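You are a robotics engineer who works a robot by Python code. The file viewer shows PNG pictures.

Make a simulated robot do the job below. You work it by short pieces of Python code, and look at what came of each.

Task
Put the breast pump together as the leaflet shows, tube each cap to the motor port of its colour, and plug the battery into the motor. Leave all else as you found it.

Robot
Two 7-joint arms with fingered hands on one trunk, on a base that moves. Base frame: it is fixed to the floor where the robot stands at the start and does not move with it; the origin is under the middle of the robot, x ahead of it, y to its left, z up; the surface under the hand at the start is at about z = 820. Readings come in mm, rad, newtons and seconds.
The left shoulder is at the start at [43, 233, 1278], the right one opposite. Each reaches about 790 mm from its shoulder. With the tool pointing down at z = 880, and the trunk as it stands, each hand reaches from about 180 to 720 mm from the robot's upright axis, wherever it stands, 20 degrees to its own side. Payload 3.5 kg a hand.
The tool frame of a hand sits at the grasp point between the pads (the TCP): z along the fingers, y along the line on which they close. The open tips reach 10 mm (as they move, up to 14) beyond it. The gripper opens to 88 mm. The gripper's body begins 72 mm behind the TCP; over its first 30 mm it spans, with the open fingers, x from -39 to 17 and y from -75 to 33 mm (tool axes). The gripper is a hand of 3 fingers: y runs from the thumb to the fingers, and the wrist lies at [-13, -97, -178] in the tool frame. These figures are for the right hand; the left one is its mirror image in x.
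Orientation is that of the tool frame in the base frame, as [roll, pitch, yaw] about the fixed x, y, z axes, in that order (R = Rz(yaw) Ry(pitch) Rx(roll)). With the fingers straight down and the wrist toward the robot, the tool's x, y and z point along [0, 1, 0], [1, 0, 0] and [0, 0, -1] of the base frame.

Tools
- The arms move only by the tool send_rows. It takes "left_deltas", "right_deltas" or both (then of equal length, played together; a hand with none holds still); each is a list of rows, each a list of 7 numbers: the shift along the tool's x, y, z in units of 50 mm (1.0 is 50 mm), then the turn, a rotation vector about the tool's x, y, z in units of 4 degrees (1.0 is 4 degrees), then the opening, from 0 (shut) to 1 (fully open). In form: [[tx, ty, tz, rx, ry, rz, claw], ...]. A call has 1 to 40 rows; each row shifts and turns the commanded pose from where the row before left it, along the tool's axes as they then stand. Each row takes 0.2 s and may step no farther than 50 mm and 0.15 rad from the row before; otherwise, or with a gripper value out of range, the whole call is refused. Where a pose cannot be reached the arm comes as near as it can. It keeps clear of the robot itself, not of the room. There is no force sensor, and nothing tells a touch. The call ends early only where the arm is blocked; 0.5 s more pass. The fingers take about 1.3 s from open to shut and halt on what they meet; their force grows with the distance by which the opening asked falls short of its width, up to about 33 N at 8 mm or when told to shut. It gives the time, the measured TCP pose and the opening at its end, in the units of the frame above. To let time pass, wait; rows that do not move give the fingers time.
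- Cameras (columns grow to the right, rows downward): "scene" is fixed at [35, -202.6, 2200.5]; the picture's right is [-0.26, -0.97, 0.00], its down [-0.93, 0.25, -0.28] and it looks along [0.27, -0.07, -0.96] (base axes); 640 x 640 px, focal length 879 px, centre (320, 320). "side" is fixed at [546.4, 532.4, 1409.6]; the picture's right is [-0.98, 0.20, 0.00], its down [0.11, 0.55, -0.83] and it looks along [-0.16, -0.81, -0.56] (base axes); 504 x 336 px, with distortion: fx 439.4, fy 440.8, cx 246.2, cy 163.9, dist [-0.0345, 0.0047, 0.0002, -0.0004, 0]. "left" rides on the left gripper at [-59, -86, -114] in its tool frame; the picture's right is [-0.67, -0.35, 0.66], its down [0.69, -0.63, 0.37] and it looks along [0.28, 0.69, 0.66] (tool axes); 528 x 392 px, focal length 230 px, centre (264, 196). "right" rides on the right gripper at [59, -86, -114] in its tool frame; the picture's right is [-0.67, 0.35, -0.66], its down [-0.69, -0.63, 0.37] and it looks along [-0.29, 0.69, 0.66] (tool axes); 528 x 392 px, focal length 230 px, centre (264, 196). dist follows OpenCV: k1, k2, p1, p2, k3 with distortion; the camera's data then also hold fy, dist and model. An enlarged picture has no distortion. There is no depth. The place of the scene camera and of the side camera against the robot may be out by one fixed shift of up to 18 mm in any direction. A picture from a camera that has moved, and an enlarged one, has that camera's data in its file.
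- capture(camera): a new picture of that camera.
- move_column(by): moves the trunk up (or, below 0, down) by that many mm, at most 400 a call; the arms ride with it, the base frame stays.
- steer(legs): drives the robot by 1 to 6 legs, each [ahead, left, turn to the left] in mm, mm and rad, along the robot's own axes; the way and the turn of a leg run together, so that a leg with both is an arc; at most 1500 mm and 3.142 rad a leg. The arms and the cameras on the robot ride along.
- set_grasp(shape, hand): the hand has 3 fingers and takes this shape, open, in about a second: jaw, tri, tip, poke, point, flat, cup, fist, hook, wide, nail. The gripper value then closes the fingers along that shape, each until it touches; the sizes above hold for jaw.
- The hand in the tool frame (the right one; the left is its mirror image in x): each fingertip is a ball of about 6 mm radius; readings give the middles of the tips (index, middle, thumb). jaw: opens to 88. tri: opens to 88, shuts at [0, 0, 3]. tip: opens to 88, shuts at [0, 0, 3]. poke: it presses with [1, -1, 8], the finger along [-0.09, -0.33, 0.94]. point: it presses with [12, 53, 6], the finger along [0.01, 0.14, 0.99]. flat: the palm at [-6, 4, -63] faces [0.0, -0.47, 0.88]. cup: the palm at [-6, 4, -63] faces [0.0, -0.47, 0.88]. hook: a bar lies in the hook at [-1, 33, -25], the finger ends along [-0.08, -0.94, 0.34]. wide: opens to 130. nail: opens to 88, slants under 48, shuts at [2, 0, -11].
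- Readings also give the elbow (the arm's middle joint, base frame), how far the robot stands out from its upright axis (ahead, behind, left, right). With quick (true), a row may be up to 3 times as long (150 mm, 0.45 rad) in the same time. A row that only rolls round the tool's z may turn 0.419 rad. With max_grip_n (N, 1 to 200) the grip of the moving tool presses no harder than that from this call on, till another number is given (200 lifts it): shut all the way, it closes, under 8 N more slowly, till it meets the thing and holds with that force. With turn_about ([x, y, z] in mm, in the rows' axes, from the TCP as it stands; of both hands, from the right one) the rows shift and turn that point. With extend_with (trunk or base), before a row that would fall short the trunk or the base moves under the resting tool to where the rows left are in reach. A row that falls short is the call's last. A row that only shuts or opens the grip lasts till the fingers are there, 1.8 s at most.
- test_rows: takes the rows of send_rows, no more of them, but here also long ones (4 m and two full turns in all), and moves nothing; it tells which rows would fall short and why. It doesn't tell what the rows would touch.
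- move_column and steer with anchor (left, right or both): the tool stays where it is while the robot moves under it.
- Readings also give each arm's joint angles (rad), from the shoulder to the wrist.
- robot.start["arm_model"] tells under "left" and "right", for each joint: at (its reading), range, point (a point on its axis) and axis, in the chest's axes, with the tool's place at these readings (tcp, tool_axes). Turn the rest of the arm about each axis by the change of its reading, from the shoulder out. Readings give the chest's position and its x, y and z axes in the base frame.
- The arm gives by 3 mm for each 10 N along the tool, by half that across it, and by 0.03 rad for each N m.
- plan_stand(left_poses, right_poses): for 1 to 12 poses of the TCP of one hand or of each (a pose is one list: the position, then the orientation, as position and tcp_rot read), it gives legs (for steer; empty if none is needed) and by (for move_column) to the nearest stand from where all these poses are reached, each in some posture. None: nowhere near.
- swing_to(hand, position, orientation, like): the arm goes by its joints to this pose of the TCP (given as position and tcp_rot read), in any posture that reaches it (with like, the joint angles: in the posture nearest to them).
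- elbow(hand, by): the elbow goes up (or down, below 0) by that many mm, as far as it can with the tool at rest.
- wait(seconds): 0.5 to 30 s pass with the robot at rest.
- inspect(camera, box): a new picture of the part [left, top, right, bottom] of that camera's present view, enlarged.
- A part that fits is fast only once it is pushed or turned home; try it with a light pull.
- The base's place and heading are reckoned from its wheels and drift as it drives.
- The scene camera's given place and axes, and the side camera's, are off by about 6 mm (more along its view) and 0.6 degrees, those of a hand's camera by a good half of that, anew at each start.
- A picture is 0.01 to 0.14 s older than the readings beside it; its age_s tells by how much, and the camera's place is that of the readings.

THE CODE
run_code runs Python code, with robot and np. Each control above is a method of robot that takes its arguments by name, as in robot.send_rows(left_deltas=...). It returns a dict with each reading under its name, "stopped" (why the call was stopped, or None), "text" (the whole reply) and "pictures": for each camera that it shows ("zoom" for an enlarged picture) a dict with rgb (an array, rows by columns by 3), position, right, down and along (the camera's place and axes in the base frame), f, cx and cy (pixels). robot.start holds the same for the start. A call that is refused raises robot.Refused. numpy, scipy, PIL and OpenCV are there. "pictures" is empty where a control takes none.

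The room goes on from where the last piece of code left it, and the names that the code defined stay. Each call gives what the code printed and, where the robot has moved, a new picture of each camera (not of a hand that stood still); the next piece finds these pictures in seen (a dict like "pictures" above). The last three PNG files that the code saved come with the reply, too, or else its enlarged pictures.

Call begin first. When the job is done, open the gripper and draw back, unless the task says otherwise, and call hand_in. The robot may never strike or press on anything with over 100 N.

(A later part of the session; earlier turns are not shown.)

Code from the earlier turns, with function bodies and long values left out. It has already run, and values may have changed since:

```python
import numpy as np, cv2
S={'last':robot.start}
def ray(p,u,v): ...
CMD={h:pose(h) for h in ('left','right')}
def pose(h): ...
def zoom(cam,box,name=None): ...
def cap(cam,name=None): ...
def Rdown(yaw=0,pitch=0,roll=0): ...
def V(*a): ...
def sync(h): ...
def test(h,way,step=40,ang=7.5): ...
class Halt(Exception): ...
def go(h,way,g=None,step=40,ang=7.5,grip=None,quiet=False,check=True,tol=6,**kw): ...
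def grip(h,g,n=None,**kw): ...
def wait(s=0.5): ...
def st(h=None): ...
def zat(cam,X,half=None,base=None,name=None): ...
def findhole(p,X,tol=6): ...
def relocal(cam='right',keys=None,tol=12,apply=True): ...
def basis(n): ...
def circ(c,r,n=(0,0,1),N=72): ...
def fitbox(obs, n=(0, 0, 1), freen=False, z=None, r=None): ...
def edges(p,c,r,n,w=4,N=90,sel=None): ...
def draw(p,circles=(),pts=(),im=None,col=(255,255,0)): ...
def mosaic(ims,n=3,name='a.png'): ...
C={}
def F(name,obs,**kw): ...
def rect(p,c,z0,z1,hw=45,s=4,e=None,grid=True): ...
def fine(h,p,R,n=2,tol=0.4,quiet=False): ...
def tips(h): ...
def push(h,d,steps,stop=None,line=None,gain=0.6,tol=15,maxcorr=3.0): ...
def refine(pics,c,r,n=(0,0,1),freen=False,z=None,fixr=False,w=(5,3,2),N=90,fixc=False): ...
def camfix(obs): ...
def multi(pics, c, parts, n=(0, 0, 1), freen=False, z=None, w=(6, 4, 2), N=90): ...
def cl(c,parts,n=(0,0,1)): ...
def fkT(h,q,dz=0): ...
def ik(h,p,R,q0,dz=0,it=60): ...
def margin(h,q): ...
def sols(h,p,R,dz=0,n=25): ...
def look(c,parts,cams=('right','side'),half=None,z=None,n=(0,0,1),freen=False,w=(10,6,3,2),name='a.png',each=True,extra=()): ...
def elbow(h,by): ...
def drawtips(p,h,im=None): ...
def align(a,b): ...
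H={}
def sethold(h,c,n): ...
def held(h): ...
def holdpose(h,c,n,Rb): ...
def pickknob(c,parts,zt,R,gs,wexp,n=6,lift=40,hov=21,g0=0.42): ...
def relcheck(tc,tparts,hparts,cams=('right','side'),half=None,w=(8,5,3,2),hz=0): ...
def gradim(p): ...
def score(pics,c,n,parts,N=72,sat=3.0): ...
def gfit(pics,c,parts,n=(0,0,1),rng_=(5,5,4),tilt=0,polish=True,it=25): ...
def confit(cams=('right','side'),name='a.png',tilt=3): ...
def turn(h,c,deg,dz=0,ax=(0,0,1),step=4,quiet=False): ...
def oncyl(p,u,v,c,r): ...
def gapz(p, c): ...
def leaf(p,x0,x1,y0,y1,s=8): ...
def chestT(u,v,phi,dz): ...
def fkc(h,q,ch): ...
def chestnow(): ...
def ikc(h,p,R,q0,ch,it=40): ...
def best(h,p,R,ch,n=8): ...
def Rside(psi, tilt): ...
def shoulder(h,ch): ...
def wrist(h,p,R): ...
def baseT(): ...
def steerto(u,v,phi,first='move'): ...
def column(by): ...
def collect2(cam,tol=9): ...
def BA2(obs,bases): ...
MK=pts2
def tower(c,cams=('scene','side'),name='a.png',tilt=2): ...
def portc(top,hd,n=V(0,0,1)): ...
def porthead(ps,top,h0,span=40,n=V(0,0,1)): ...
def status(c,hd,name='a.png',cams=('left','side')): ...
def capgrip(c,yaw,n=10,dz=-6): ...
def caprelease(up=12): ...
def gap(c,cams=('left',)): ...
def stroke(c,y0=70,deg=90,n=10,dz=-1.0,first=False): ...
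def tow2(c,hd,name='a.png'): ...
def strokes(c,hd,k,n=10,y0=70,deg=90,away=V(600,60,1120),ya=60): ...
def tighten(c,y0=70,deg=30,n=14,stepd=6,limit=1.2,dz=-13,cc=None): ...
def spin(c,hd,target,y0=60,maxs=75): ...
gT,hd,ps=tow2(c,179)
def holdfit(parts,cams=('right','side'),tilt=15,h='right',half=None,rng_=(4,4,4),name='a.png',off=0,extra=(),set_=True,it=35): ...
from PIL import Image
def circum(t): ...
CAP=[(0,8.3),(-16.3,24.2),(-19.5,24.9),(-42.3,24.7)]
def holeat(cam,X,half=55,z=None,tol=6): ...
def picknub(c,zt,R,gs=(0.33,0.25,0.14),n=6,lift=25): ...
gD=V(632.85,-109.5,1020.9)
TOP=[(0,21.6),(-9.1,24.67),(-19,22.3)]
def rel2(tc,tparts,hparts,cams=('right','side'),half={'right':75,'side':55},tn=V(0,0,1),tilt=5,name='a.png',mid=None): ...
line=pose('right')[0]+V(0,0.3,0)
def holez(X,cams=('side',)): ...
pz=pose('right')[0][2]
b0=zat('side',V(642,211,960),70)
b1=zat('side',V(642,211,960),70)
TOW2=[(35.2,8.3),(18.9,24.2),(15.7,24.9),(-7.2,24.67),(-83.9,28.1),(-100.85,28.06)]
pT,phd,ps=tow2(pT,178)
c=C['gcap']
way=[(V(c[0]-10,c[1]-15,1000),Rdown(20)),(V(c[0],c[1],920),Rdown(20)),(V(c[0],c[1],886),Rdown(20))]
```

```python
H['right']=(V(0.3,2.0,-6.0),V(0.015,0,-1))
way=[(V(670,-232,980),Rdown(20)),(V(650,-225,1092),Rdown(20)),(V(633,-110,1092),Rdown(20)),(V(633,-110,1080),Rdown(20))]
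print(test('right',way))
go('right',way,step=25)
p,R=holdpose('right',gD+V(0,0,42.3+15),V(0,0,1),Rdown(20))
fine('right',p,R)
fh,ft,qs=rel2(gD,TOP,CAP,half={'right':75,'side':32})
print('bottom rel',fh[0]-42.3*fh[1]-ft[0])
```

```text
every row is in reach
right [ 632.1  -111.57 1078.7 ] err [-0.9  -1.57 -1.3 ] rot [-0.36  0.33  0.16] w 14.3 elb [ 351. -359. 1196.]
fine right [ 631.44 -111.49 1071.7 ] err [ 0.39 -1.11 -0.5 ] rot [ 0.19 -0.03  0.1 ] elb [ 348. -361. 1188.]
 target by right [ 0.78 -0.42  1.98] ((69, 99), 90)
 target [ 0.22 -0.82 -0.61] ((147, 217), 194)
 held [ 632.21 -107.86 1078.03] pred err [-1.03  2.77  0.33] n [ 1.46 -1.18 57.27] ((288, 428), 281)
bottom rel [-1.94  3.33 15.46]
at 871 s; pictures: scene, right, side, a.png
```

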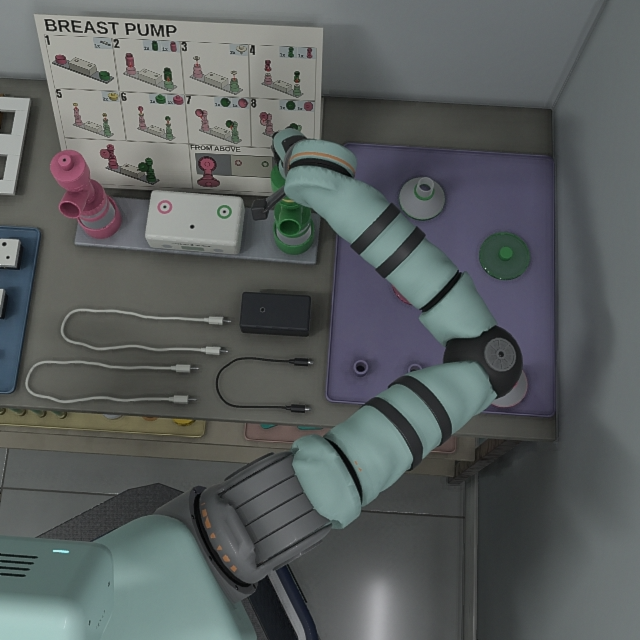

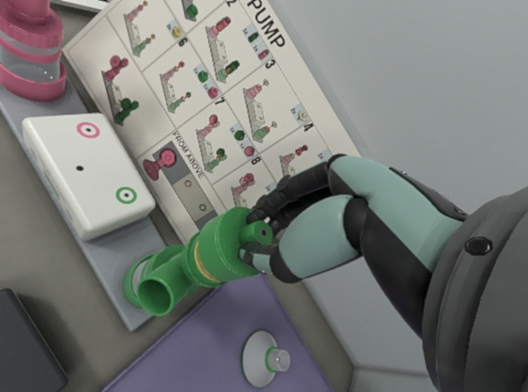

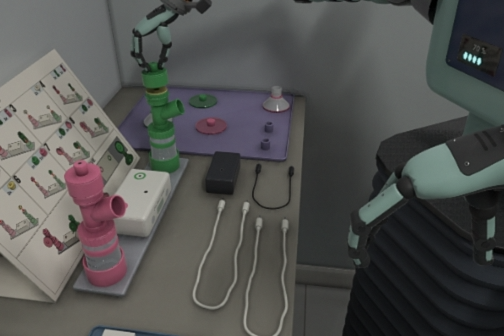

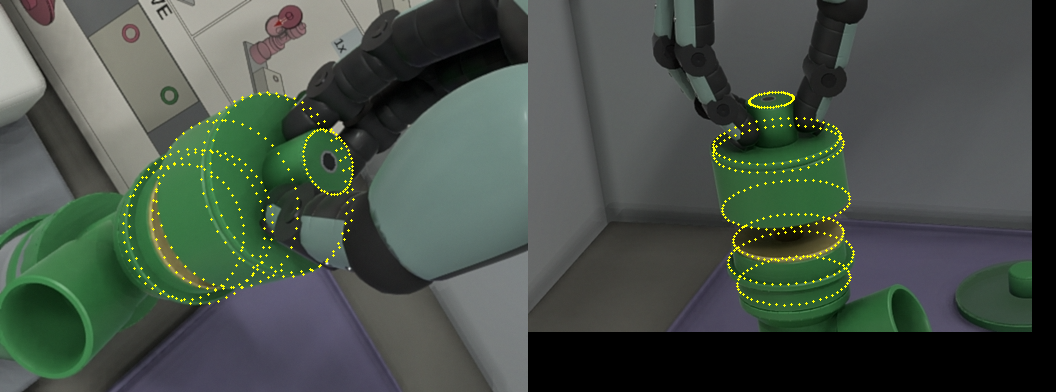

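```python
c,n=held('right')
ps=[zat('scene',c-V(0,0,25),40),zat('side',c-V(0,0,25),30),zat('right',c-V(0,0,22),60)]
for sel in ([0,1],[0,1,2],[2]):
    f=gfit([ps[i] for i in sel],c,CAP,n=n,rng_=(5,5,4),tilt=4,it=40); print(sel,f[0],f[1]*57.3,f[2],'bottom',f[0]-42.3*f[1]-gD)
    if sel==[0,1,2]: f3=f
mosaic([draw(q,cl(f3[0],CAP,f3[1])) for q in ps],3,'a.png')
print(circum(tips('right')),c,n*57.3)
```

```text
[0, 1] [ 633.41 -107.59 1078.23] [ 2.63 -1.65 57.22] ((265, 336), 210) bottom [-1.38  3.13 15.09]
[0, 1, 2] [ 634.38 -108.52 1077.71] [ 2.42 -2.61 57.19] ((309, 436), 324) bottom [-0.25  2.91 14.59]
[2] [ 633.34 -108.2  1079.51] [ 1.83 -0.73 57.27] ((171, 218), 157) bottom [-0.87  1.84 16.34]
(array([1.16, 2.77]), np.float64(12.7774049327193)) [ 633.24 -110.63 1077.71] [-0.03 -0.19 57.31]
at 871 s; pictures: a.png
```

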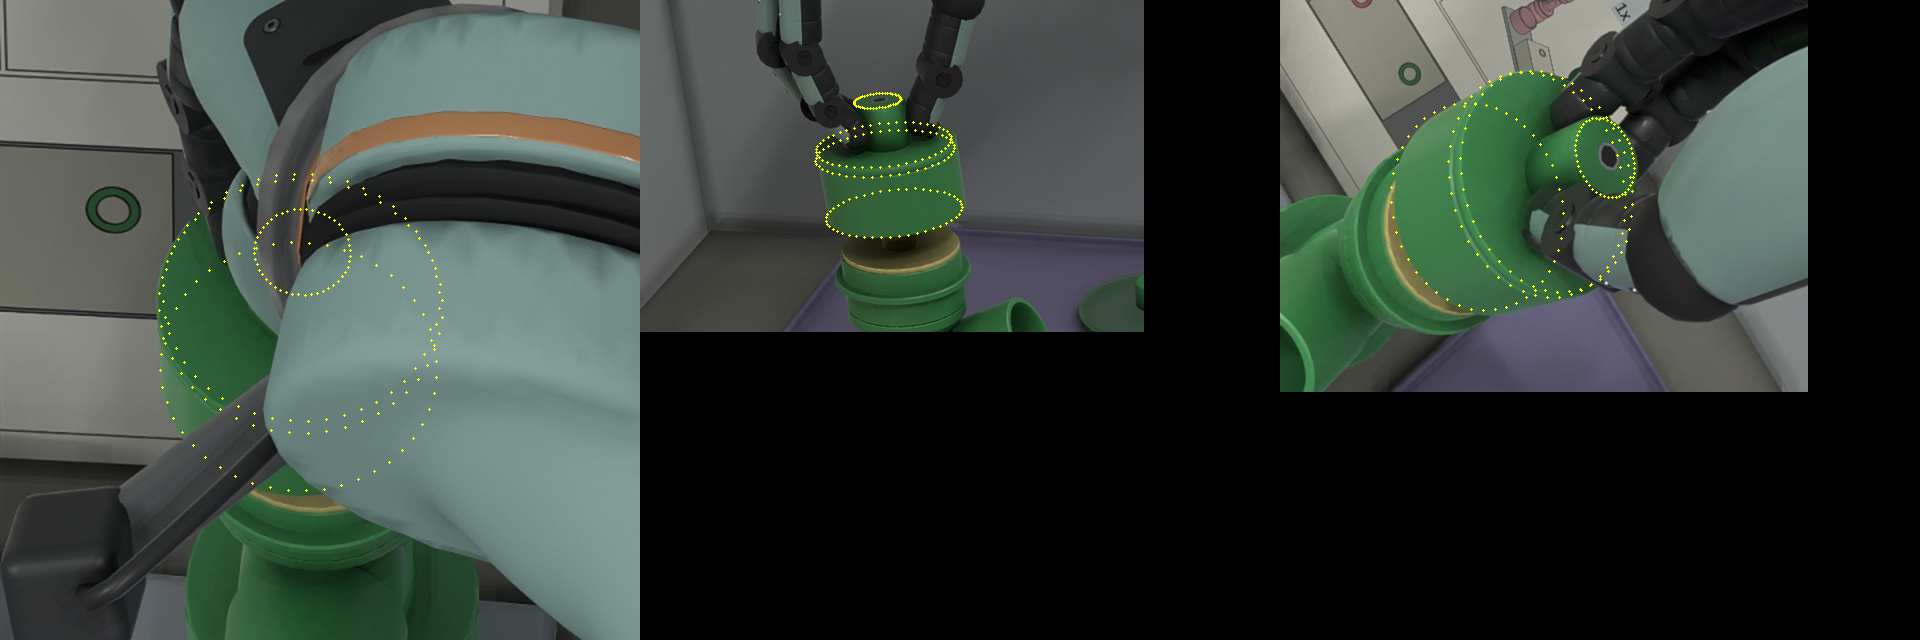

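```python
nn=V(2.2,-1.5,57.2); sethold('right',V(633.5,-107.9,1078.2),nn/np.linalg.norm(nn))
p,R=holdpose('right',gD+V(0,0,42.3+5),V(0,0,1),Rdown(20))
fine('right',p+V(0,0,9),R,n=1); fine('right',p,R)
c,n=held('right')
ps=[zat('scene',c-V(0,0,25),40),zat('side',c-V(0,0,25),30),zat('right',c-V(0,0,22),60)]
for sel in ([0,1],[0,1,2]):
    f=gfit([ps[i] for i in sel],c,CAP,n=n,rng_=(4,4,4),tilt=4,it=40); print(sel,f[0],f[1]*57.3,f[2],'bottom',f[0]-42.3*f[1]-gD)
mosaic([draw(q,cl(f[0],CAP,f[1])) for q in ps],3,'a.png')
```

```text
in hand [ 2.78  3.18 -6.45] [-0.02  0.03 -1.  ]
fine right [ 631.13 -112.13 1070.4 ] err [ 0.1   1.13 -0.32] rot [-0.01 -0.18 -0.34] elb [ 345. -363. 1184.]
fine right [ 630.75 -111.94 1062.  ] err [-0.28  1.31  0.28] rot [-0.16  0.07 -0.4 ] elb [ 343. -359. 1178.]
[0, 1] [ 632.59 -109.79 1069.18] [ 0.79  0.39 57.29] ((248, 335), 223) bottom [-0.84 -0.58  5.99]
[0, 1, 2] [ 633.34 -111.31 1068.6 ] [ 0.33  0.67 57.3 ] ((346, 504), 337) bottom [ 0.25 -2.31  5.4 ]
at 873 s; pictures: scene, right, side, a.png
```

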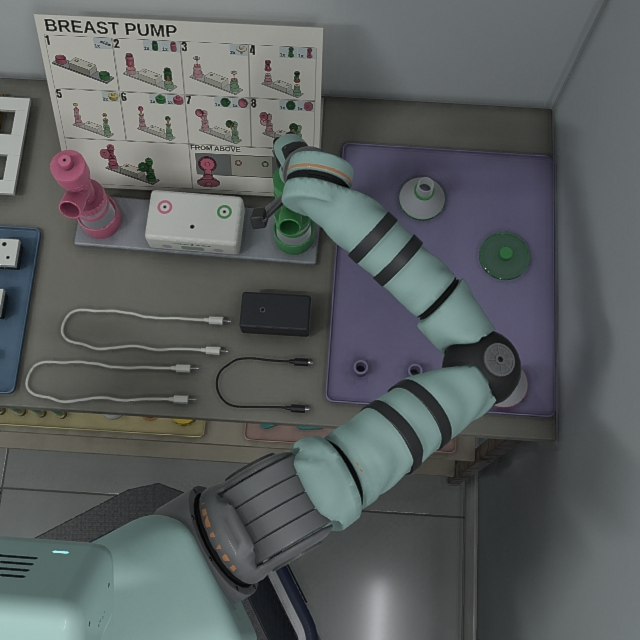

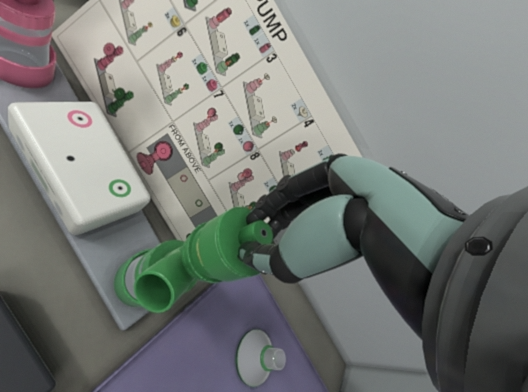

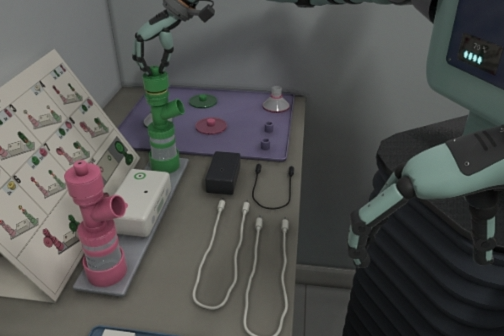

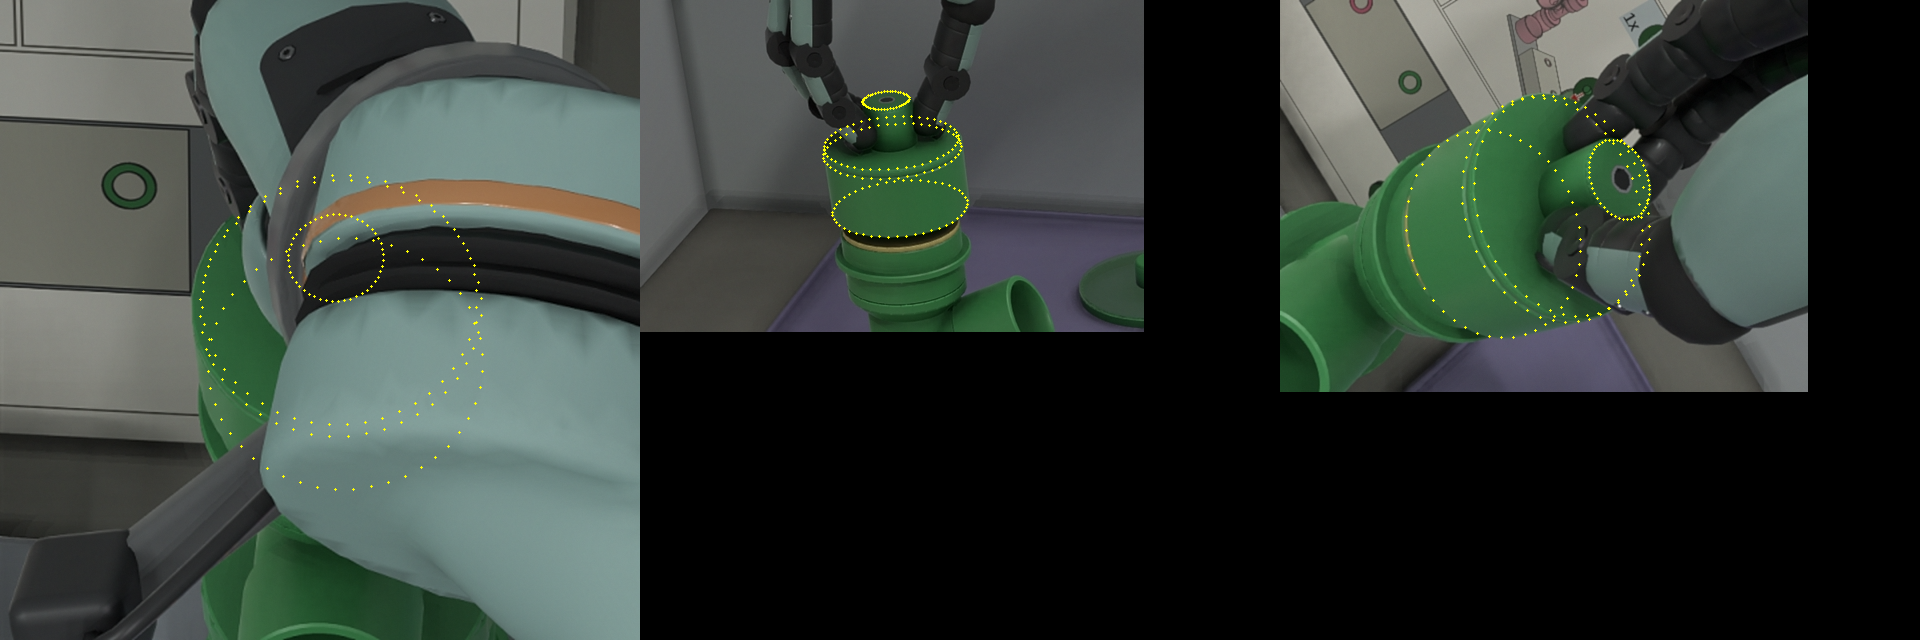

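```python
line=pose('right')[0]+V(0.6,0.5,0)
push('right',(0,0,-1),[2,2,2,2,2,2,1.5,1.5,1.5,1.5,1.5],stop=3,line=line)
print('hole',holez(V(633,-109.5,1054.5)))
if pose('right')[0][2]<1049.8:
    push('right',(0,0,-1),[1.5,1.5,1.5,1.5],stop=7.0,line=line)
    print('hole',holez(V(633,-109.5,1054.5)))
    pz=pose('right')[0][2]
    go('right',(V(*CMD['right'][0][:2],pz+0.5),None),step=3,check=False)
    b0=zat('side',V(633,-109,960),45)
    go('right',(CMD['right'][0]+V(0,0,6),None),step=2,check=False)
    b1=zat('side',V(633,-109,960),45)
    mosaic([draw(q,[]) for q in (b0,b1)],3,'a.png')
```

```text
meas [ 630.56 -112.01 1061.7 ] lag 1.7 side [-0.79 -0.57  0.  ] rot [0.03 0.07 0.17] w 14.3 tipz [3.7 3.  2. ]
meas [ 631.16 -111.91 1057.  ] lag -1.0 side [-0.19 -0.46  0.  ] rot [0.03 0.07 0.17] w 14.3 tipz [3.7 3.  2. ]
meas [ 631.43 -112.66 1055.6 ] lag -0.4 side [ 0.08 -1.22  0.  ] rot [0.03 0.07 0.17] w 14.3 tipz [3.7 3.  2. ]
meas [ 632.47 -112.93 1053.4 ] lag -0.6 side [ 1.12 -1.48  0.  ] rot [0.03 0.07 0.17] w 14.4 tipz [3.7 3.  2. ]
meas [ 630.69 -112.07 1053.3 ] lag 1.3 side [-0.66 -0.63  0.  ] rot [-0.    0.18  0.11] w 14.4 tipz [3.7 3.  2. ]
meas [ 631.58 -110.38 1049.9 ] lag -0.1 side [0.23 1.06 0.  ] rot [0.09 0.09 0.17] w 14.4 tipz [3.7 3.  2. ]
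meas [ 629.92 -111.39 1047.4 ] lag -1.1 side [-1.43  0.06  0.  ] rot [0.11 0.04 0.17] w 14.4 tipz [3.7 3.  2. ]
meas [ 632.62 -110.65 1046.8 ] lag -0.2 side [1.28 0.8  0.  ] rot [0.11 0.04 0.29] w 14.4 tipz [3.7 3.  2. ]
meas [ 630.78 -112.04 1047.4 ] lag 1.9 side [-0.57 -0.59  0.  ] rot [ 0.04 -0.11  0.17] w 14.5 tipz [3.7 3.  2. ]
meas [ 630.62 -111.57 1047.3 ] lag 3.3 side [-0.73 -0.12  0.  ] rot [ 0.08 -0.22  0.18] w 14.5 tipz [3.7 3.  2. ]
hole [array([ 632.98, -109.51, 1053.52])]
meas [ 631.09 -109.91 1047.  ] lag 4.5 side [-0.25  1.53  0.  ] rot [ 0.2  -0.05  0.06] w 14.6 tipz [3.4 3.  2.1]
meas [ 631.59 -111.33 1045.7 ] lag 4.7 side [0.24 0.12 0.  ] rot [ 0.22 -0.1   0.06] w 14.6 tipz [3.4 3.  2.1]
meas [ 631.81 -111.36 1045.7 ] lag 6.2 side [0.47 0.09 0.  ] rot [ 0.22 -0.1   0.06] w 14.8 tipz [3.4 3.  2.1]
meas [ 631.65 -111.2  1045.7 ] lag 7.7 side [0.3  0.24 0.  ] rot [ 0.22 -0.1   0.06] w 14.8 tipz [3.4 3.  2.1]
hole [array([ 633.02, -109.49, 1053.72])]
right [ 631.43 -112.66 1046.6 ] err [-0.41 -1.87  0.4 ] rot [-0.02  0.05 -0.  ] w 14.4 elb [ 341. -359. 1169.]
right [ 631.94 -112.9  1052.2 ] err [ 0.1  -2.11  0.  ] rot [-0.02  0.05 -0.  ] w 14.3 elb [ 342. -362. 1176.]
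at 882 s; pictures: scene, right, side, a.png
```

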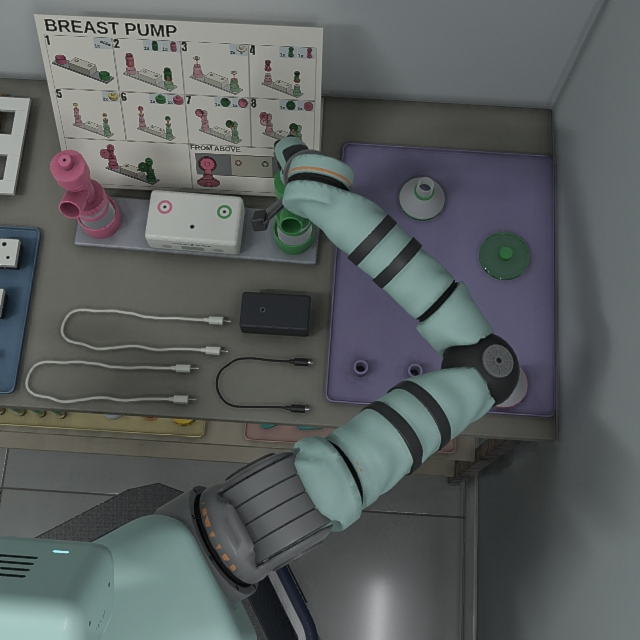

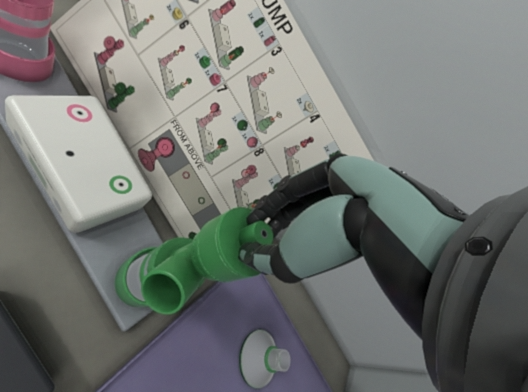

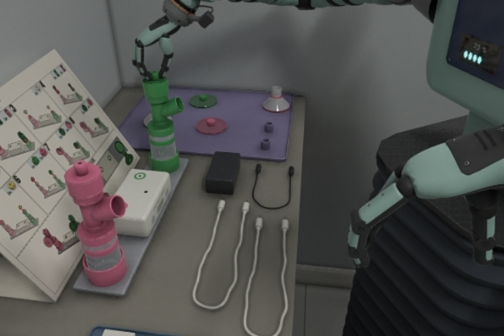

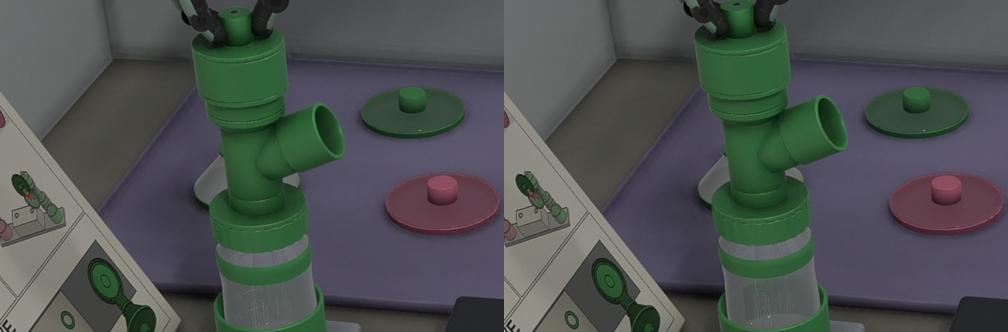

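```python
push('right',(0,0,-1),[2,2,1.5,1.5,1.5],stop=2.0,line=V(632.2,-111.4,1050))
go('right',(CMD['right'][0]+V(0,0,1.5),None),check=False)
grip('right',0.25,quiet=True); grip('right',0.45)
go('right',(CMD['right'][0]+V(0,0,40),None),step=10)
go('right',[(V(540,-220,1090),Rdown(20)),(V(480,-260,1020),Rdown(20))],step=35)
gT,ghd,ps=tow2(gT,181)
gs=C['gsh_stem'][0]; pp_=C['psh_stem'][0]
ps=[zat('scene',gs-V(0,0,35),35),zat('side',pp_-V(0,0,30),26),zat('right',gs-V(0,0,30),35),zat('right',pp_-V(0,0,30),40)]
mosaic([draw(q,[]) for q in ps],2,'b.png')
```

```text
meas [ 631.55 -110.92 1050.  ] lag -0.2 side [-0.65  0.48  0.  ] rot [-0.02  0.05 -0.  ] w 14.3 tipz [3.4 3.  2.1]
meas [ 633.91 -111.89 1048.5 ] lag 0.3 side [ 1.71 -0.49  0.  ] rot [0.05 0.02 0.23] w 14.4 tipz [3.4 3.  2.1]
meas [ 633.06 -112.19 1045.5 ] lag -1.2 side [ 0.86 -0.79  0.  ] rot [ 0.09 -0.09  0.12] w 15.8 tipz [3.4 3.  0.4]
meas [ 630.44 -110.46 1046.7 ] lag 1.5 side [-1.76  0.94  0.  ] rot [ 0.02 -0.05  0.06] w 15.7 tipz [3.4 3.  0.4]
meas [ 631.35 -110.35 1046.7 ] lag 3.0 side [-0.85  1.05  0.  ] rot [ 0.11 -0.14  0.29] w 16.2 tipz [3.4 3.  0.4]
right [ 631.24 -110.92 1046.5 ] err [-0.66 -0.95  1.3 ] rot [ 0.07 -0.03  0.29] w 16.2 elb [ 343. -358. 1165.]
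right [ 630.96 -111.34 1046.2 ] err [-0.94 -1.37  1.  ] rot [0.05 0.2  0.17] w 47.5 elb [ 343. -358. 1165.]
right [ 632.3  -111.82 1085.  ] err [ 0.4  -1.85 -0.2 ] rot [-0.02  0.05  0.11] w 38.3 elb [ 347. -363. 1192.]
right [ 480.99 -264.99 1018.1 ] err [ 0.99 -4.99 -1.9 ] rot [0.26 0.13 0.1 ] w 38.3 elb [ 137. -402. 1106.]
top [ 634.65 -108.46 1018.82] tilt [-0.38  0.48] ((366, 540), 449) port (np.float64(183.5), 270)
Traceback (most recent call last):
  File "code140", line 9, in <module>
    mosaic([draw(q,[]) for q in ps],2,'b.png')
            ~~~~^^^^^^
TypeError: 'NoneType' object is not subscriptable
at 892 s; pictures: scene, right, side, a.png
```

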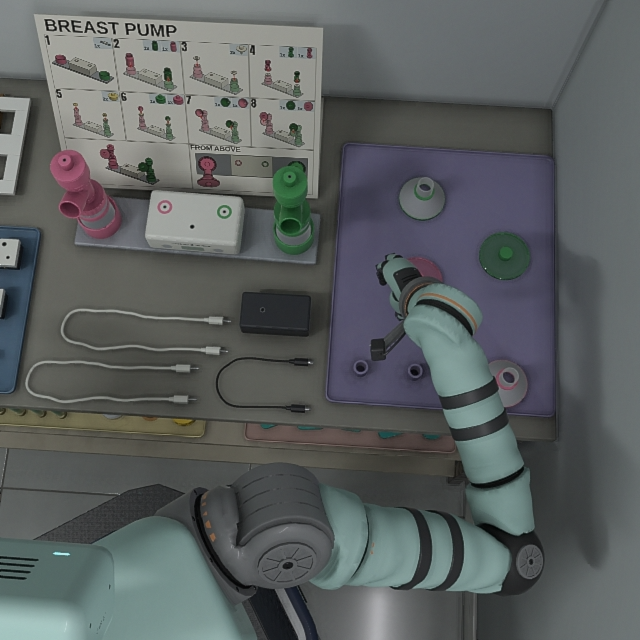

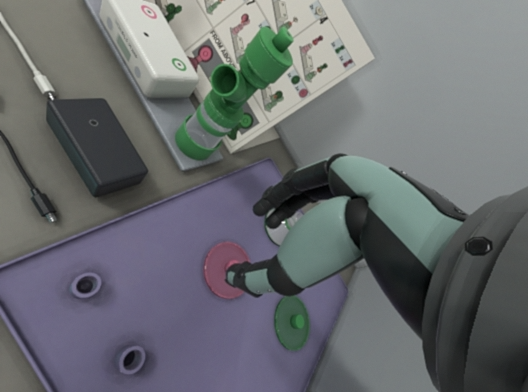

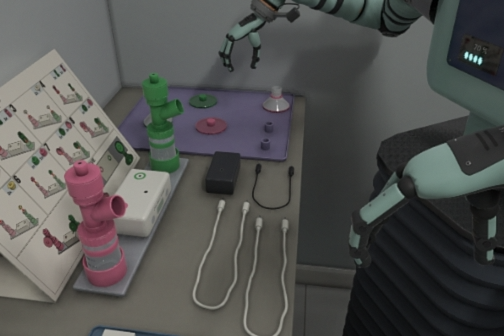

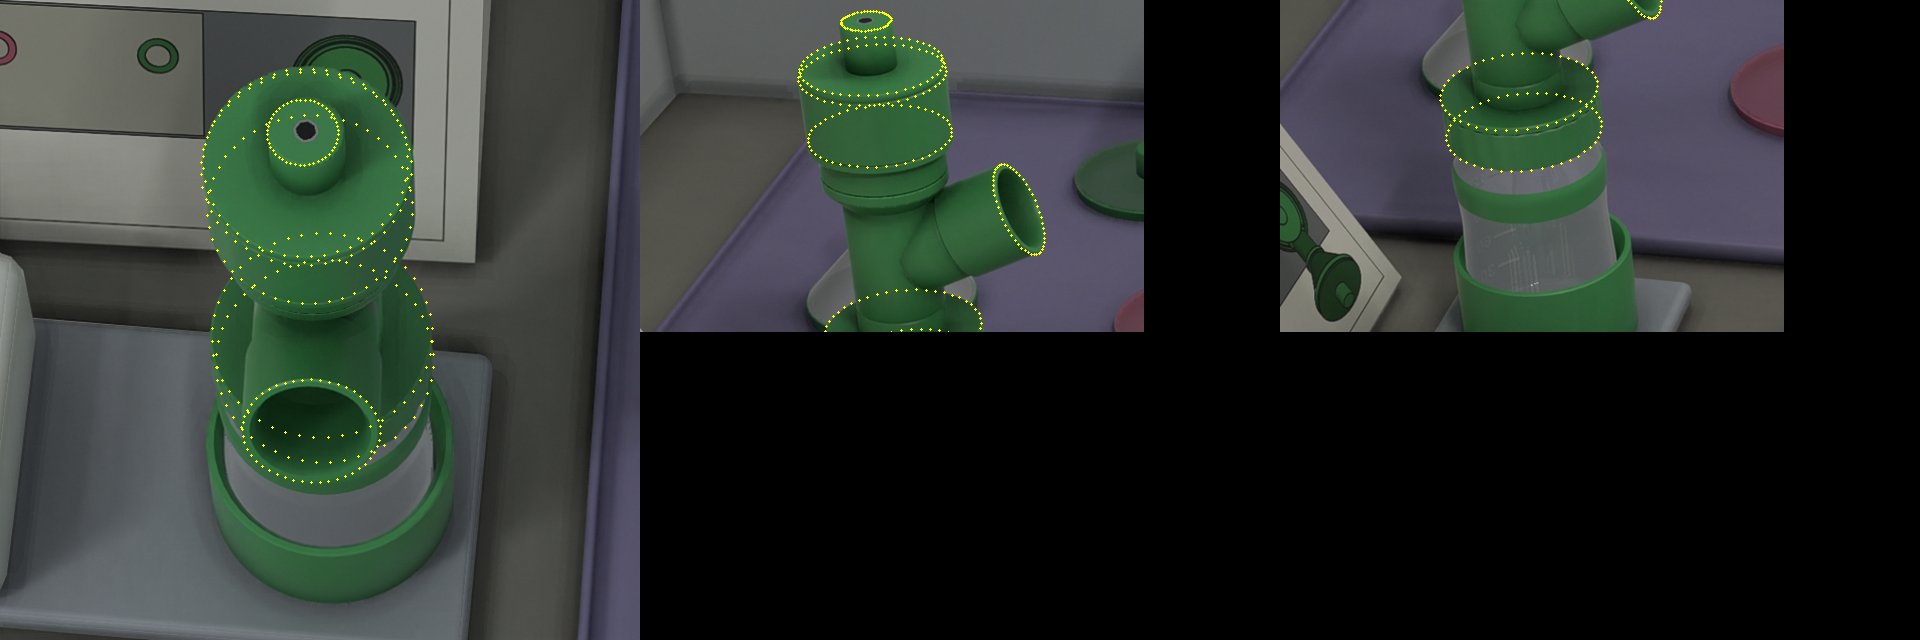

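```python
def Rax(d,roll):
    d=np.array(d,float); d/=np.linalg.norm(d); l=np.cross(V(0,0,1),d); l/=np.linalg.norm(l); up=np.cross(d,l)
    y=np.cos(np.radians(roll))*up+np.sin(np.radians(roll))*l; return np.array([np.cross(y,d),y,d]).T
def rep(h,p,R,ch,n=14):
    o=best(h,p,R,ch,n)
    if not o: return '   --   '
    q=o[0]; pts=fkc(h,q,ch)[2]; return 'm%.2f el%s'%(margin(h,q),pts[3].round(-1).astype(int))
print(chestnow()[0],chestT(10,55,32,0)[0], S['last']['stands out'], S['last']['trunk travel left (down, up)'])
for nm,top,hd in (('pink',pT,179),('green',gT,180)):
    pc,pn=portc(top,hd); P=pc+pn*40
    for stand in ((10,55,32,0),(0,140,12,0),(0,70,0,0),(-40,60,0,0)):
        ch=chestT(*stand); print(nm,stand)
        for h in ('left','right'):
            print('  ',h,' | '.join('%d:%s'%(r,rep(h,P,Rax(-pn,r),ch)) for r in (-135,-90,-45,0,45,90,135,180)))
```

```text
[  -1.27   47.64 1254.7 ] [  -3.57   46.52 1254.  ] [452.0, 247.0, 569.0, 567.0] [-332.0, 123.0]
pink (10, 55, 32, 0)
   left -135:m0.67 el[ 180  410 1210] | -90:m0.75 el[ 170  440 1200] | -45:m0.67 el[ 120  420 1090] | 0:m0.56 el[ 130  390 1080] | 45:m0.40 el[ 160  340 1090] | 90:m0.24 el[ 220  280 1240] | 135:m0.37 el[ 220  320 1230] | 180:m0.52 el[ 210  360 1250]
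   right -135:m0.05 el[ 430   30 1240] | -90:m0.10 el[ 300   40 1050] | -45:m0.42 el[ 300    0 1020] | 0:m0.74 el[ 350  -80 1020] | 45:m0.71 el[ 360 -150 1020] | 90:m0.58 el[ 340 -150 1010] | 135:m0.68 el[ 360  -90 1030] | 180:m0.92 el[ 460  -60 1190]
pink (0, 140, 12, 0)
   left -135:m0.90 el[ 250  500 1170] | -90:m0.93 el[ 210  530 1120] | -45:m0.91 el[ 200  520 1090] | 0:m0.65 el[ 170  450 1030] | 45:m0.55 el[ 250  400 1110] | 90:m0.42 el[ 250  370 1100] | 135:m0.50 el[ 270  380 1140] | 180:m0.76 el[ 290  430 1270]
   right -135:m0.60 el[ 370   40 1260] | -90:m0.09 el[ 300  140 1280] | -45:m0.26 el[ 220   30 1010] | 0:m0.61 el[ 260  -70 1010] | 45:m0.82 el[ 280 -130 1030] | 90:m0.72 el[ 320 -160 1080] | 135:m0.82 el[ 350 -120 1110] | 180:m0.77 el[ 390  -20 1300]
pink (0, 70, 0, 0)
   left -135:m0.73 el[ 210  420 1040] | -90:m0.70 el[ 180  490 1050] | -45:m0.73 el[120 430 990] | 0:m0.79 el[ 140  430 1000] | 45:m0.58 el[ 290  410 1120] | 90:m0.41 el[ 280  380 1090] | 135:m0.50 el[ 280  390 1090] | 180:m0.79 el[ 250  400 1070]
   right -135:   --    | -90:   --    | -45:   --    | 0:m0.23 el[ 280  -30 1140] | 45:m0.51 el[ 290 -130 1090] | 90:m0.66 el[ 330 -140 1190] | 135:m0.56 el[ 330 -110 1190] | 180:m0.28 el[ 300  -10 1250]
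pink (-40, 60, 0, 0)
   left -135:m0.91 el[ 200  430 1070] | -90:m0.87 el[ 150  450 1050] | -45:m0.89 el[ 120  430 1010] | 0:m0.88 el[ 150  430 1040] | 45:m0.51 el[140 340 990] | 90:m0.16 el[ 130  210 1000] | 135:m0.85 el[ 280  380 1170] | 180:m0.96 el[ 250  410 1130]
   right -135:   --    | -90:   --    | -45:   --    | 0:m0.06 el[ 200  -10 1120] | 45:m0.44 el[ 250 -110 1110] | 90:m0.58 el[ 290 -120 1210] | 135:m0.47 el[ 290  -90 1210] | 180:   --   
green (10, 55, 32, 0)
   left -135:   --    | -90:   --    | -45:   --    | 0:   --    | 45:   --    | 90:   --    | 135:   --    | 180:   --   
   right -135:m0.24 el[ 390 -310 1180] | -90:m0.33 el[ 170 -170  950] | -45:m0.38 el[ 110 -190  960] | 0:m0.37 el[ 120 -300 1000] | 45:m0.33 el[ 120 -340 1030] | 90:m0.28 el[ 270 -420 1230] | 135:m0.26 el[ 350 -340 1360] | 180:m0.21 el[ 350 -360 1240]
green (0, 140, 12, 0)
   left -135:   --    | -90:   --    | -45:   --    | 0:   --    | 45:   --    | 90:   --    | 135:   --    | 180:   --   
   right -135:m0.51 el[ 240 -250 1060] | -90:m0.54 el[ 160 -170  980] | -45:m0.54 el[  90 -130  950] | 0:m0.60 el[  80 -210  970] | 45:m0.61 el[ 110 -310 1050] | 90:m0.58 el[ 160 -360 1140] | 135:m0.55 el[ 180 -310 1080] | 180:m0.50 el[ 260 -320 1200]
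green (0, 70, 0, 0)
   left -135:m0.44 el[ 320  210 1210] | -90:m0.55 el[ 330  250 1200] | -45:m0.36 el[ 260  230 1070] | 0:m0.07 el[ 250  140 1120] | 45:   --    | 90:   --    | 135:   --    | 180:m0.03 el[ 260  100 1230]
   right -135:m0.76 el[ 320 -280 1230] | -90:m0.46 el[ 320 -260 1190] | -45:m0.79 el[ 170 -260 1000] | 0:m0.76 el[ 110 -280  980] | 45:m0.71 el[ 100 -290  990] | 90:m0.69 el[ 150 -350 1050] | 135:m0.69 el[ 220 -370 1120] | 180:m0.72 el[ 270 -340 1170]
green (-40, 60, 0, 0)
   left -135:m0.41 el[ 280  190 1220] | -90:m0.50 el[ 270  240 1140] | -45:m0.40 el[ 260  210 1150] | 0:   --    | 45:   --    | 90:   --    | 135:   --    | 180:   --   
   right -135:m0.96 el[ 290 -270 1240] | -90:m0.66 el[ 300 -220 1240] | -45:m0.73 el[ 150 -240 1000] | 0:m0.91 el[ 130 -310 1020] | 45:m0.87 el[ 110 -310 1010] | 90:m0.86 el[ 140 -300 1020] | 135:m0.87 el[ 210 -350 1130] | 180:m0.60 el[ 280 -280 1320]
at 892 s; pictures: none, as the robot has not moved
```

```python
c=C['psh_stem'][0]
ps0=[zat('side',c-V(0,0,30),22)]
way=[(V(430,-400,980),Rdown(15)),(V(c[0],c[1],950),Rdown(15)),(V(c[0],c[1],915),Rdown(15))]
print(test('right',way))
go('right',way,step=30,g=0.55)
SH=[(0,13.3),(-24,17),(-28,17),(-56,38.7),(-59.5,38.7)]
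ps=[zat('right',c-V(0,0,30),75),zat('side',c-V(0,0,30),22)]
mosaic([draw(q,cl(c,SH)) for q in ps]+[draw(q,[]) for q in ps],2,'a.png')
```

```text
every row is in reach
right [ 410.88 -458.16  914.8 ] err [ 1.59 -1.86 -0.2 ] rot [ 0.19 -0.04  0.52] w 46.7 elb [  69. -362. 1067.]
at 894 s; pictures: scene, right, side, a.png
```

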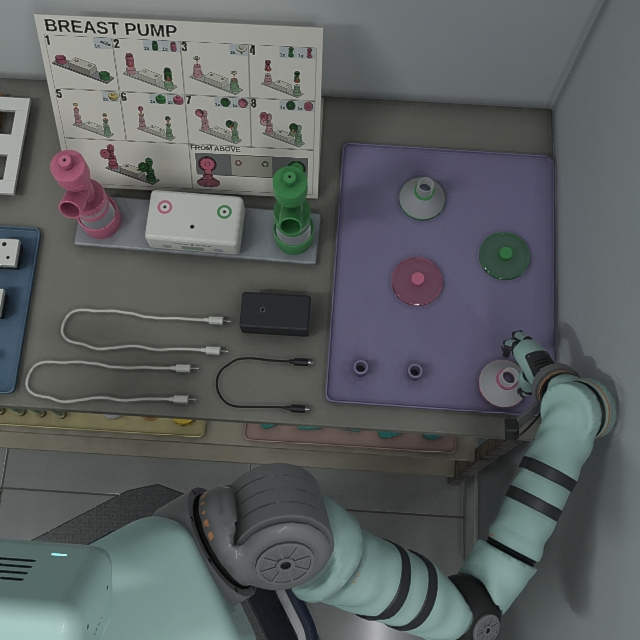

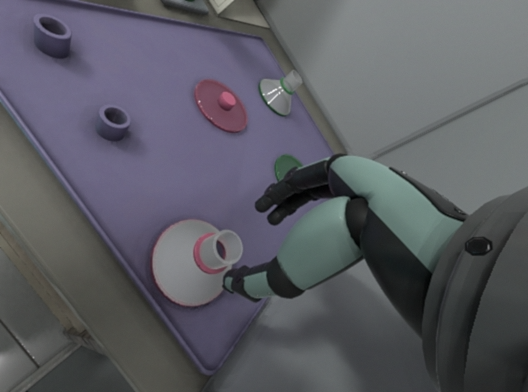

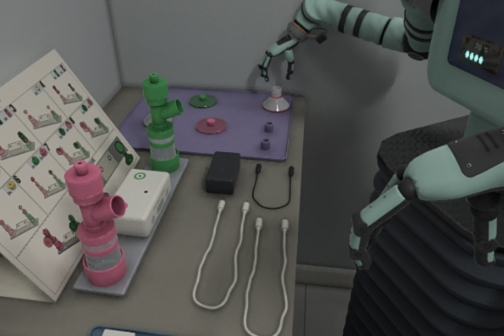

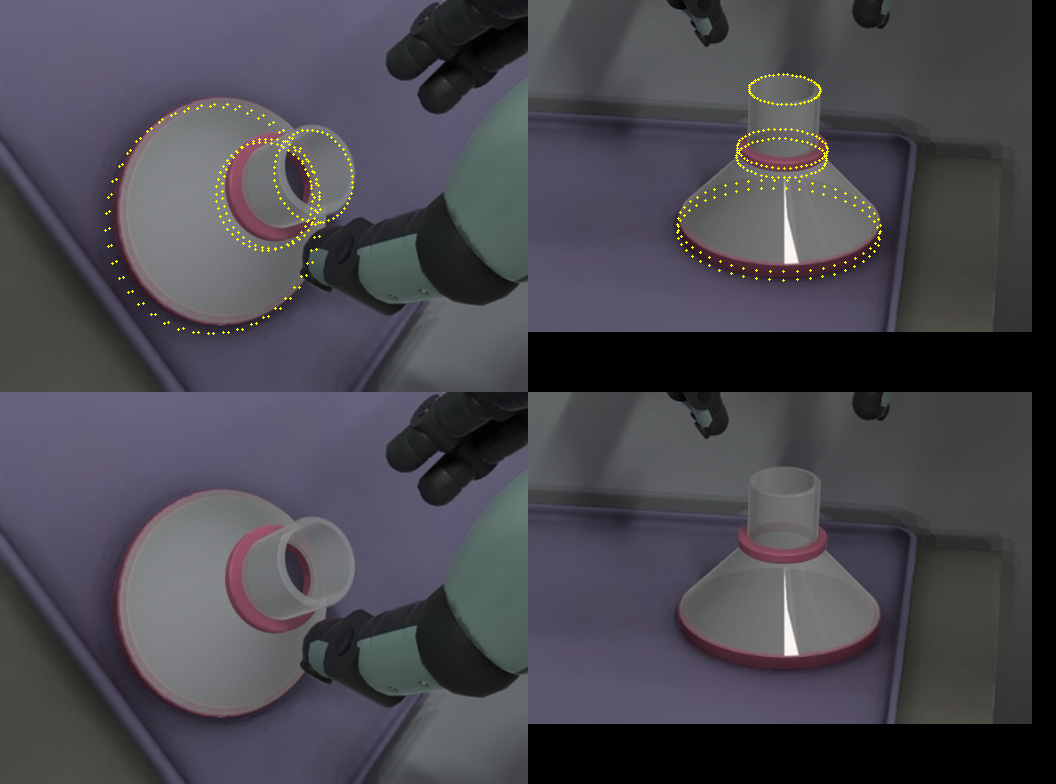

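```python
pS=[ps0[0],zat('scene',c-V(0,0,30),25),ps[0]]
from scipy.optimize import differential_evolution
def fitcirc(pics,c,o,r,do=3,dr=1.5,n=V(0,0,1)):
    s=differential_evolution(lambda y:-score(pics,c,n,[(o+y[0],r+y[1])]),[(-do,do),(-dr,dr)],maxiter=20,popsize=12,seed=1,polish=False); return round(o+s.x[0],1),round(r+s.x[1],2),round(-s.fun)
f=gfit(pS[:2],c,[(0,13.3),(-53,38.3)],rng_=(3,3,3)); print(f)
cc=f[0]
for o,r in [(0,13.3),(0,11.5),(-22.5,16),(-26.5,16.5),(-53,38.3),(-58,38.3)]:
    print(o,r,fitcirc(pS[:2],cc,o,r,do=2,dr=1),fitcirc(pS[:1],cc,o,r,do=2,dr=1))
im=Image.fromarray(pS[0]['rgb']).resize((1512,996),Image.BICUBIC); im.save('a.png')
Image.fromarray(pS[1]['rgb']).save('b.png')
```

```text
(array([ 409.4 , -456.46,  882.83]), array([0., 0., 1.]), ((149, 216), 191))
0 13.3 (np.float64(-0.2), np.float64(13.28), 97) (np.float64(0.5), np.float64(12.85), 52)
0 11.5 (np.float64(0.4), np.float64(11.45), 90) (np.float64(0.6), np.float64(12.5), 50)
-22.5 16 (np.float64(-22.1), np.float64(16.8), 100) (np.float64(-22.2), np.float64(16.72), 49)
-26.5 16.5 (np.float64(-24.6), np.float64(17.02), 96) (np.float64(-24.7), np.float64(16.98), 45)
-53 38.3 (np.float64(-54.1), np.float64(38.42), 99) (np.float64(-54.1), np.float64(38.39), 57)
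-58 38.3 (np.float64(-56.0), np.float64(38.89), 57) (np.float64(-58.1), np.float64(39.3), 35)
at 894 s; pictures: a.png, b.png
```

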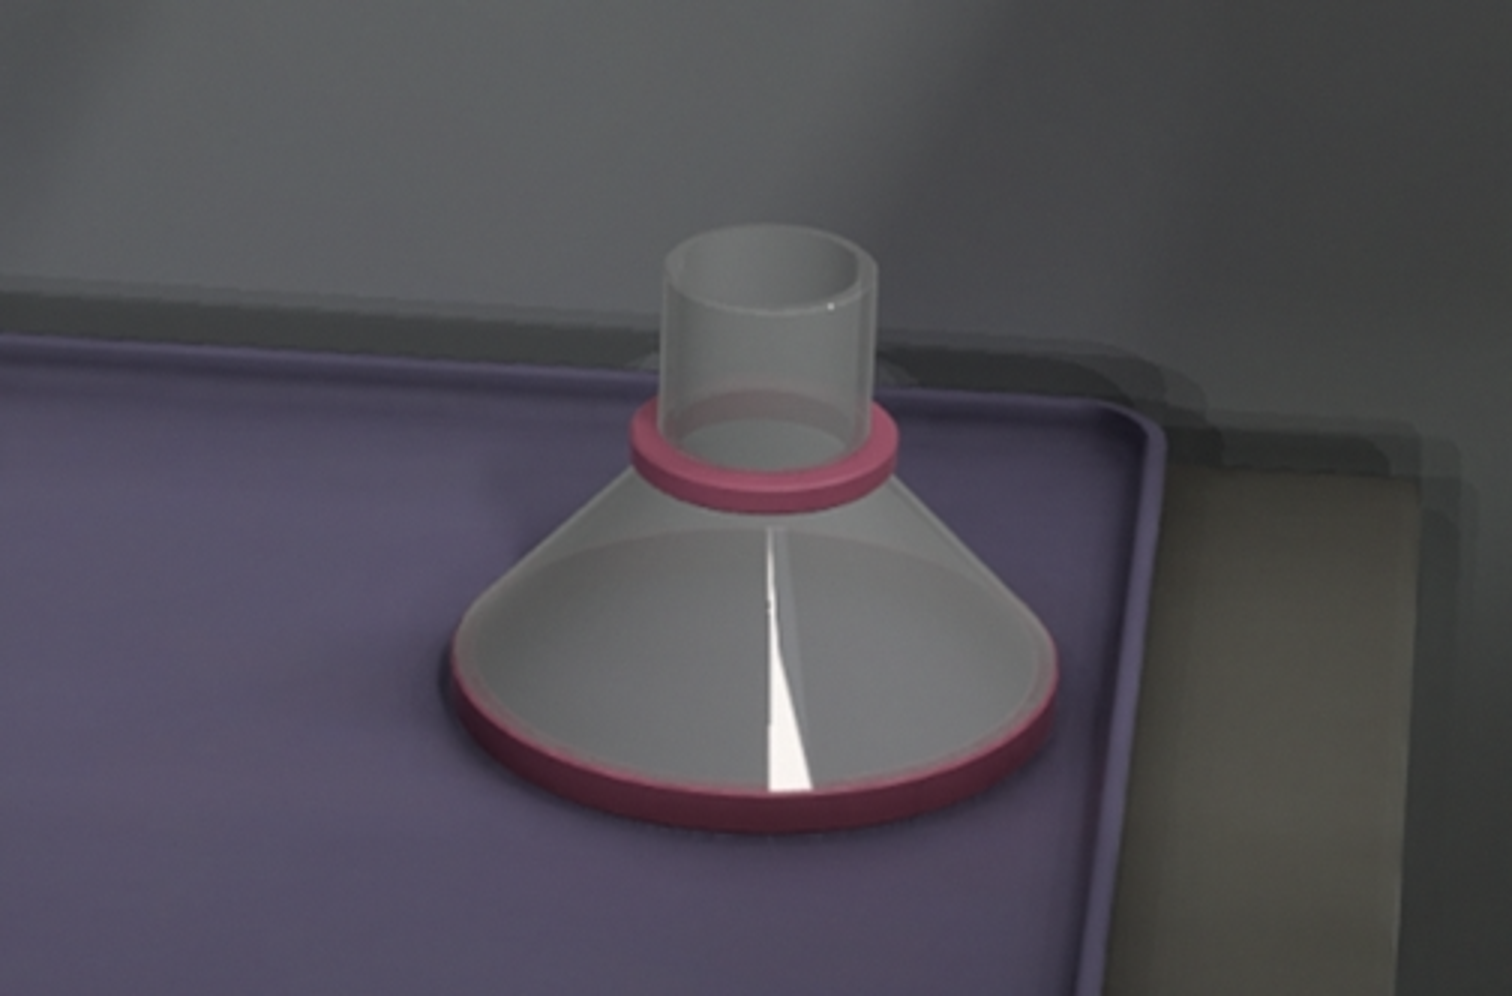

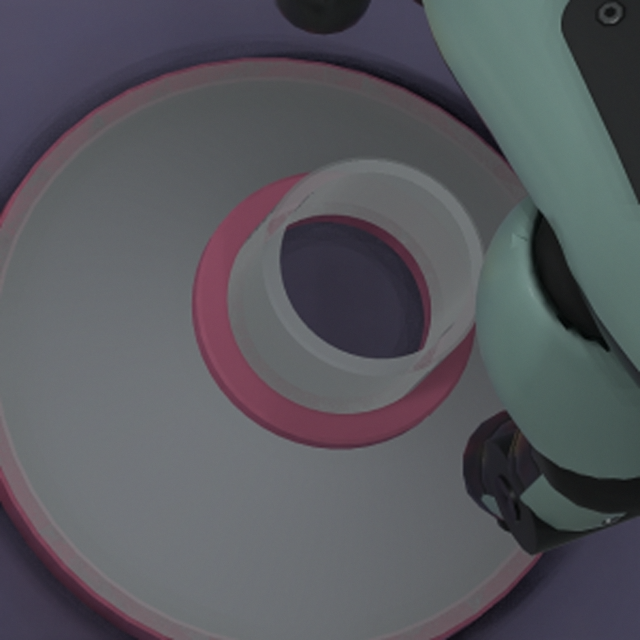

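```python
SH=[(0,13.3),(0.2,11.45),(-22.1,16.8),(-24.7,17.0),(-54.1,38.45),(-59.2,38.7)]
def pickstem(c,R,zt=871.0):
    fine('right',V(c[0],c[1],zt+26),R,n=2)
    p=zat('right',c-V(0,0,25),75); f=gfit([p],c,SH,rng_=(5,5,0),it=20); print('seen',f[0]-c,f[2])
    t=0.6*c+0.4*f[0]; t[2]=zt; t=t-R@V(0,1.0,0)
    go('right',(t+V(0,0,10),R),step=8,quiet=True); fine('right',t,R,n=1)
    for g in (0.44,0.36,0.29,0.2): r=grip('right',g,6,quiet=True); print(g,r['right_width'],tips('right').tolist())
    cc=circum(tips('right')); print(cc); p,R=pose('right'); H['right']=(V(cc[0][0],cc[0][1],p[2]-c[2]),V(0,0,-1))
    if abs(r['right_width']-24)>5: raise Halt('width')
    r=grip('right',0.15,9,quiet=True)
    go('right',(CMD['right'][0]+V(0,0,25),None),step=6); print(S['last']['right_width'],tips('right').tolist())
pickstem(cc,Rdown(15))
f,ps=holdfit(SH,cams=('right','side'),tilt=8,off=-28,half={'right':75,'side':24})
```

```text
fine right [ 410.12 -456.3   898.  ] err [0.72 0.15 1.  ] rot [-0.3   0.02 -0.45] elb [  68. -352. 1062.]
seen [2.06 2.21 0.  ] ((292, 379), 288)
fine right [ 409.59 -456.28  871.3 ] err [ 0.33 -0.45  0.3 ] rot [0.29 0.04 0.12] elb [  73. -347. 1050.]
0.44 38.5 [[7.0, 25.8, 2.6], [-7.8, 24.8, 3.0], [-0.3, -25.1, 2.3]]
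0.36 30.0 [[7.1, 22.0, 3.6], [-8.1, 21.6, 3.5], [0.4, -21.5, 2.0]]
0.29 24.1 [[7.1, 18.2, 3.9], [-6.8, 18.1, 2.9], [-0.2, -19.4, 3.4]]
0.2 23.5 [[6.6, 17.0, 3.0], [-6.5, 16.8, 2.7], [-0.5, -15.8, 1.9]]
(array([0.29, 1.2 ]), np.float64(17.015833129702504))
right [ 409.93 -456.05  893.8 ] err [ 0.34  0.23 -2.5 ] rot [-0.07  0.04 -0.17] w 21.7 elb [  69. -351. 1059.]
21.7 [[8.3, 17.0, 2.3], [-7.0, 15.6, 3.0], [-0.5, -15.8, 1.9]]
held [ 411.04 -454.83  908.87] d [0.01 0.67 3.74] n deg [ 0.76 -2.51 57.24] ((408, 639), 455)
in hand [  0.95   1.38 -15.07] [-0.04  0.   -1.  ]
at 903 s; pictures: scene, right, side, a.png
```

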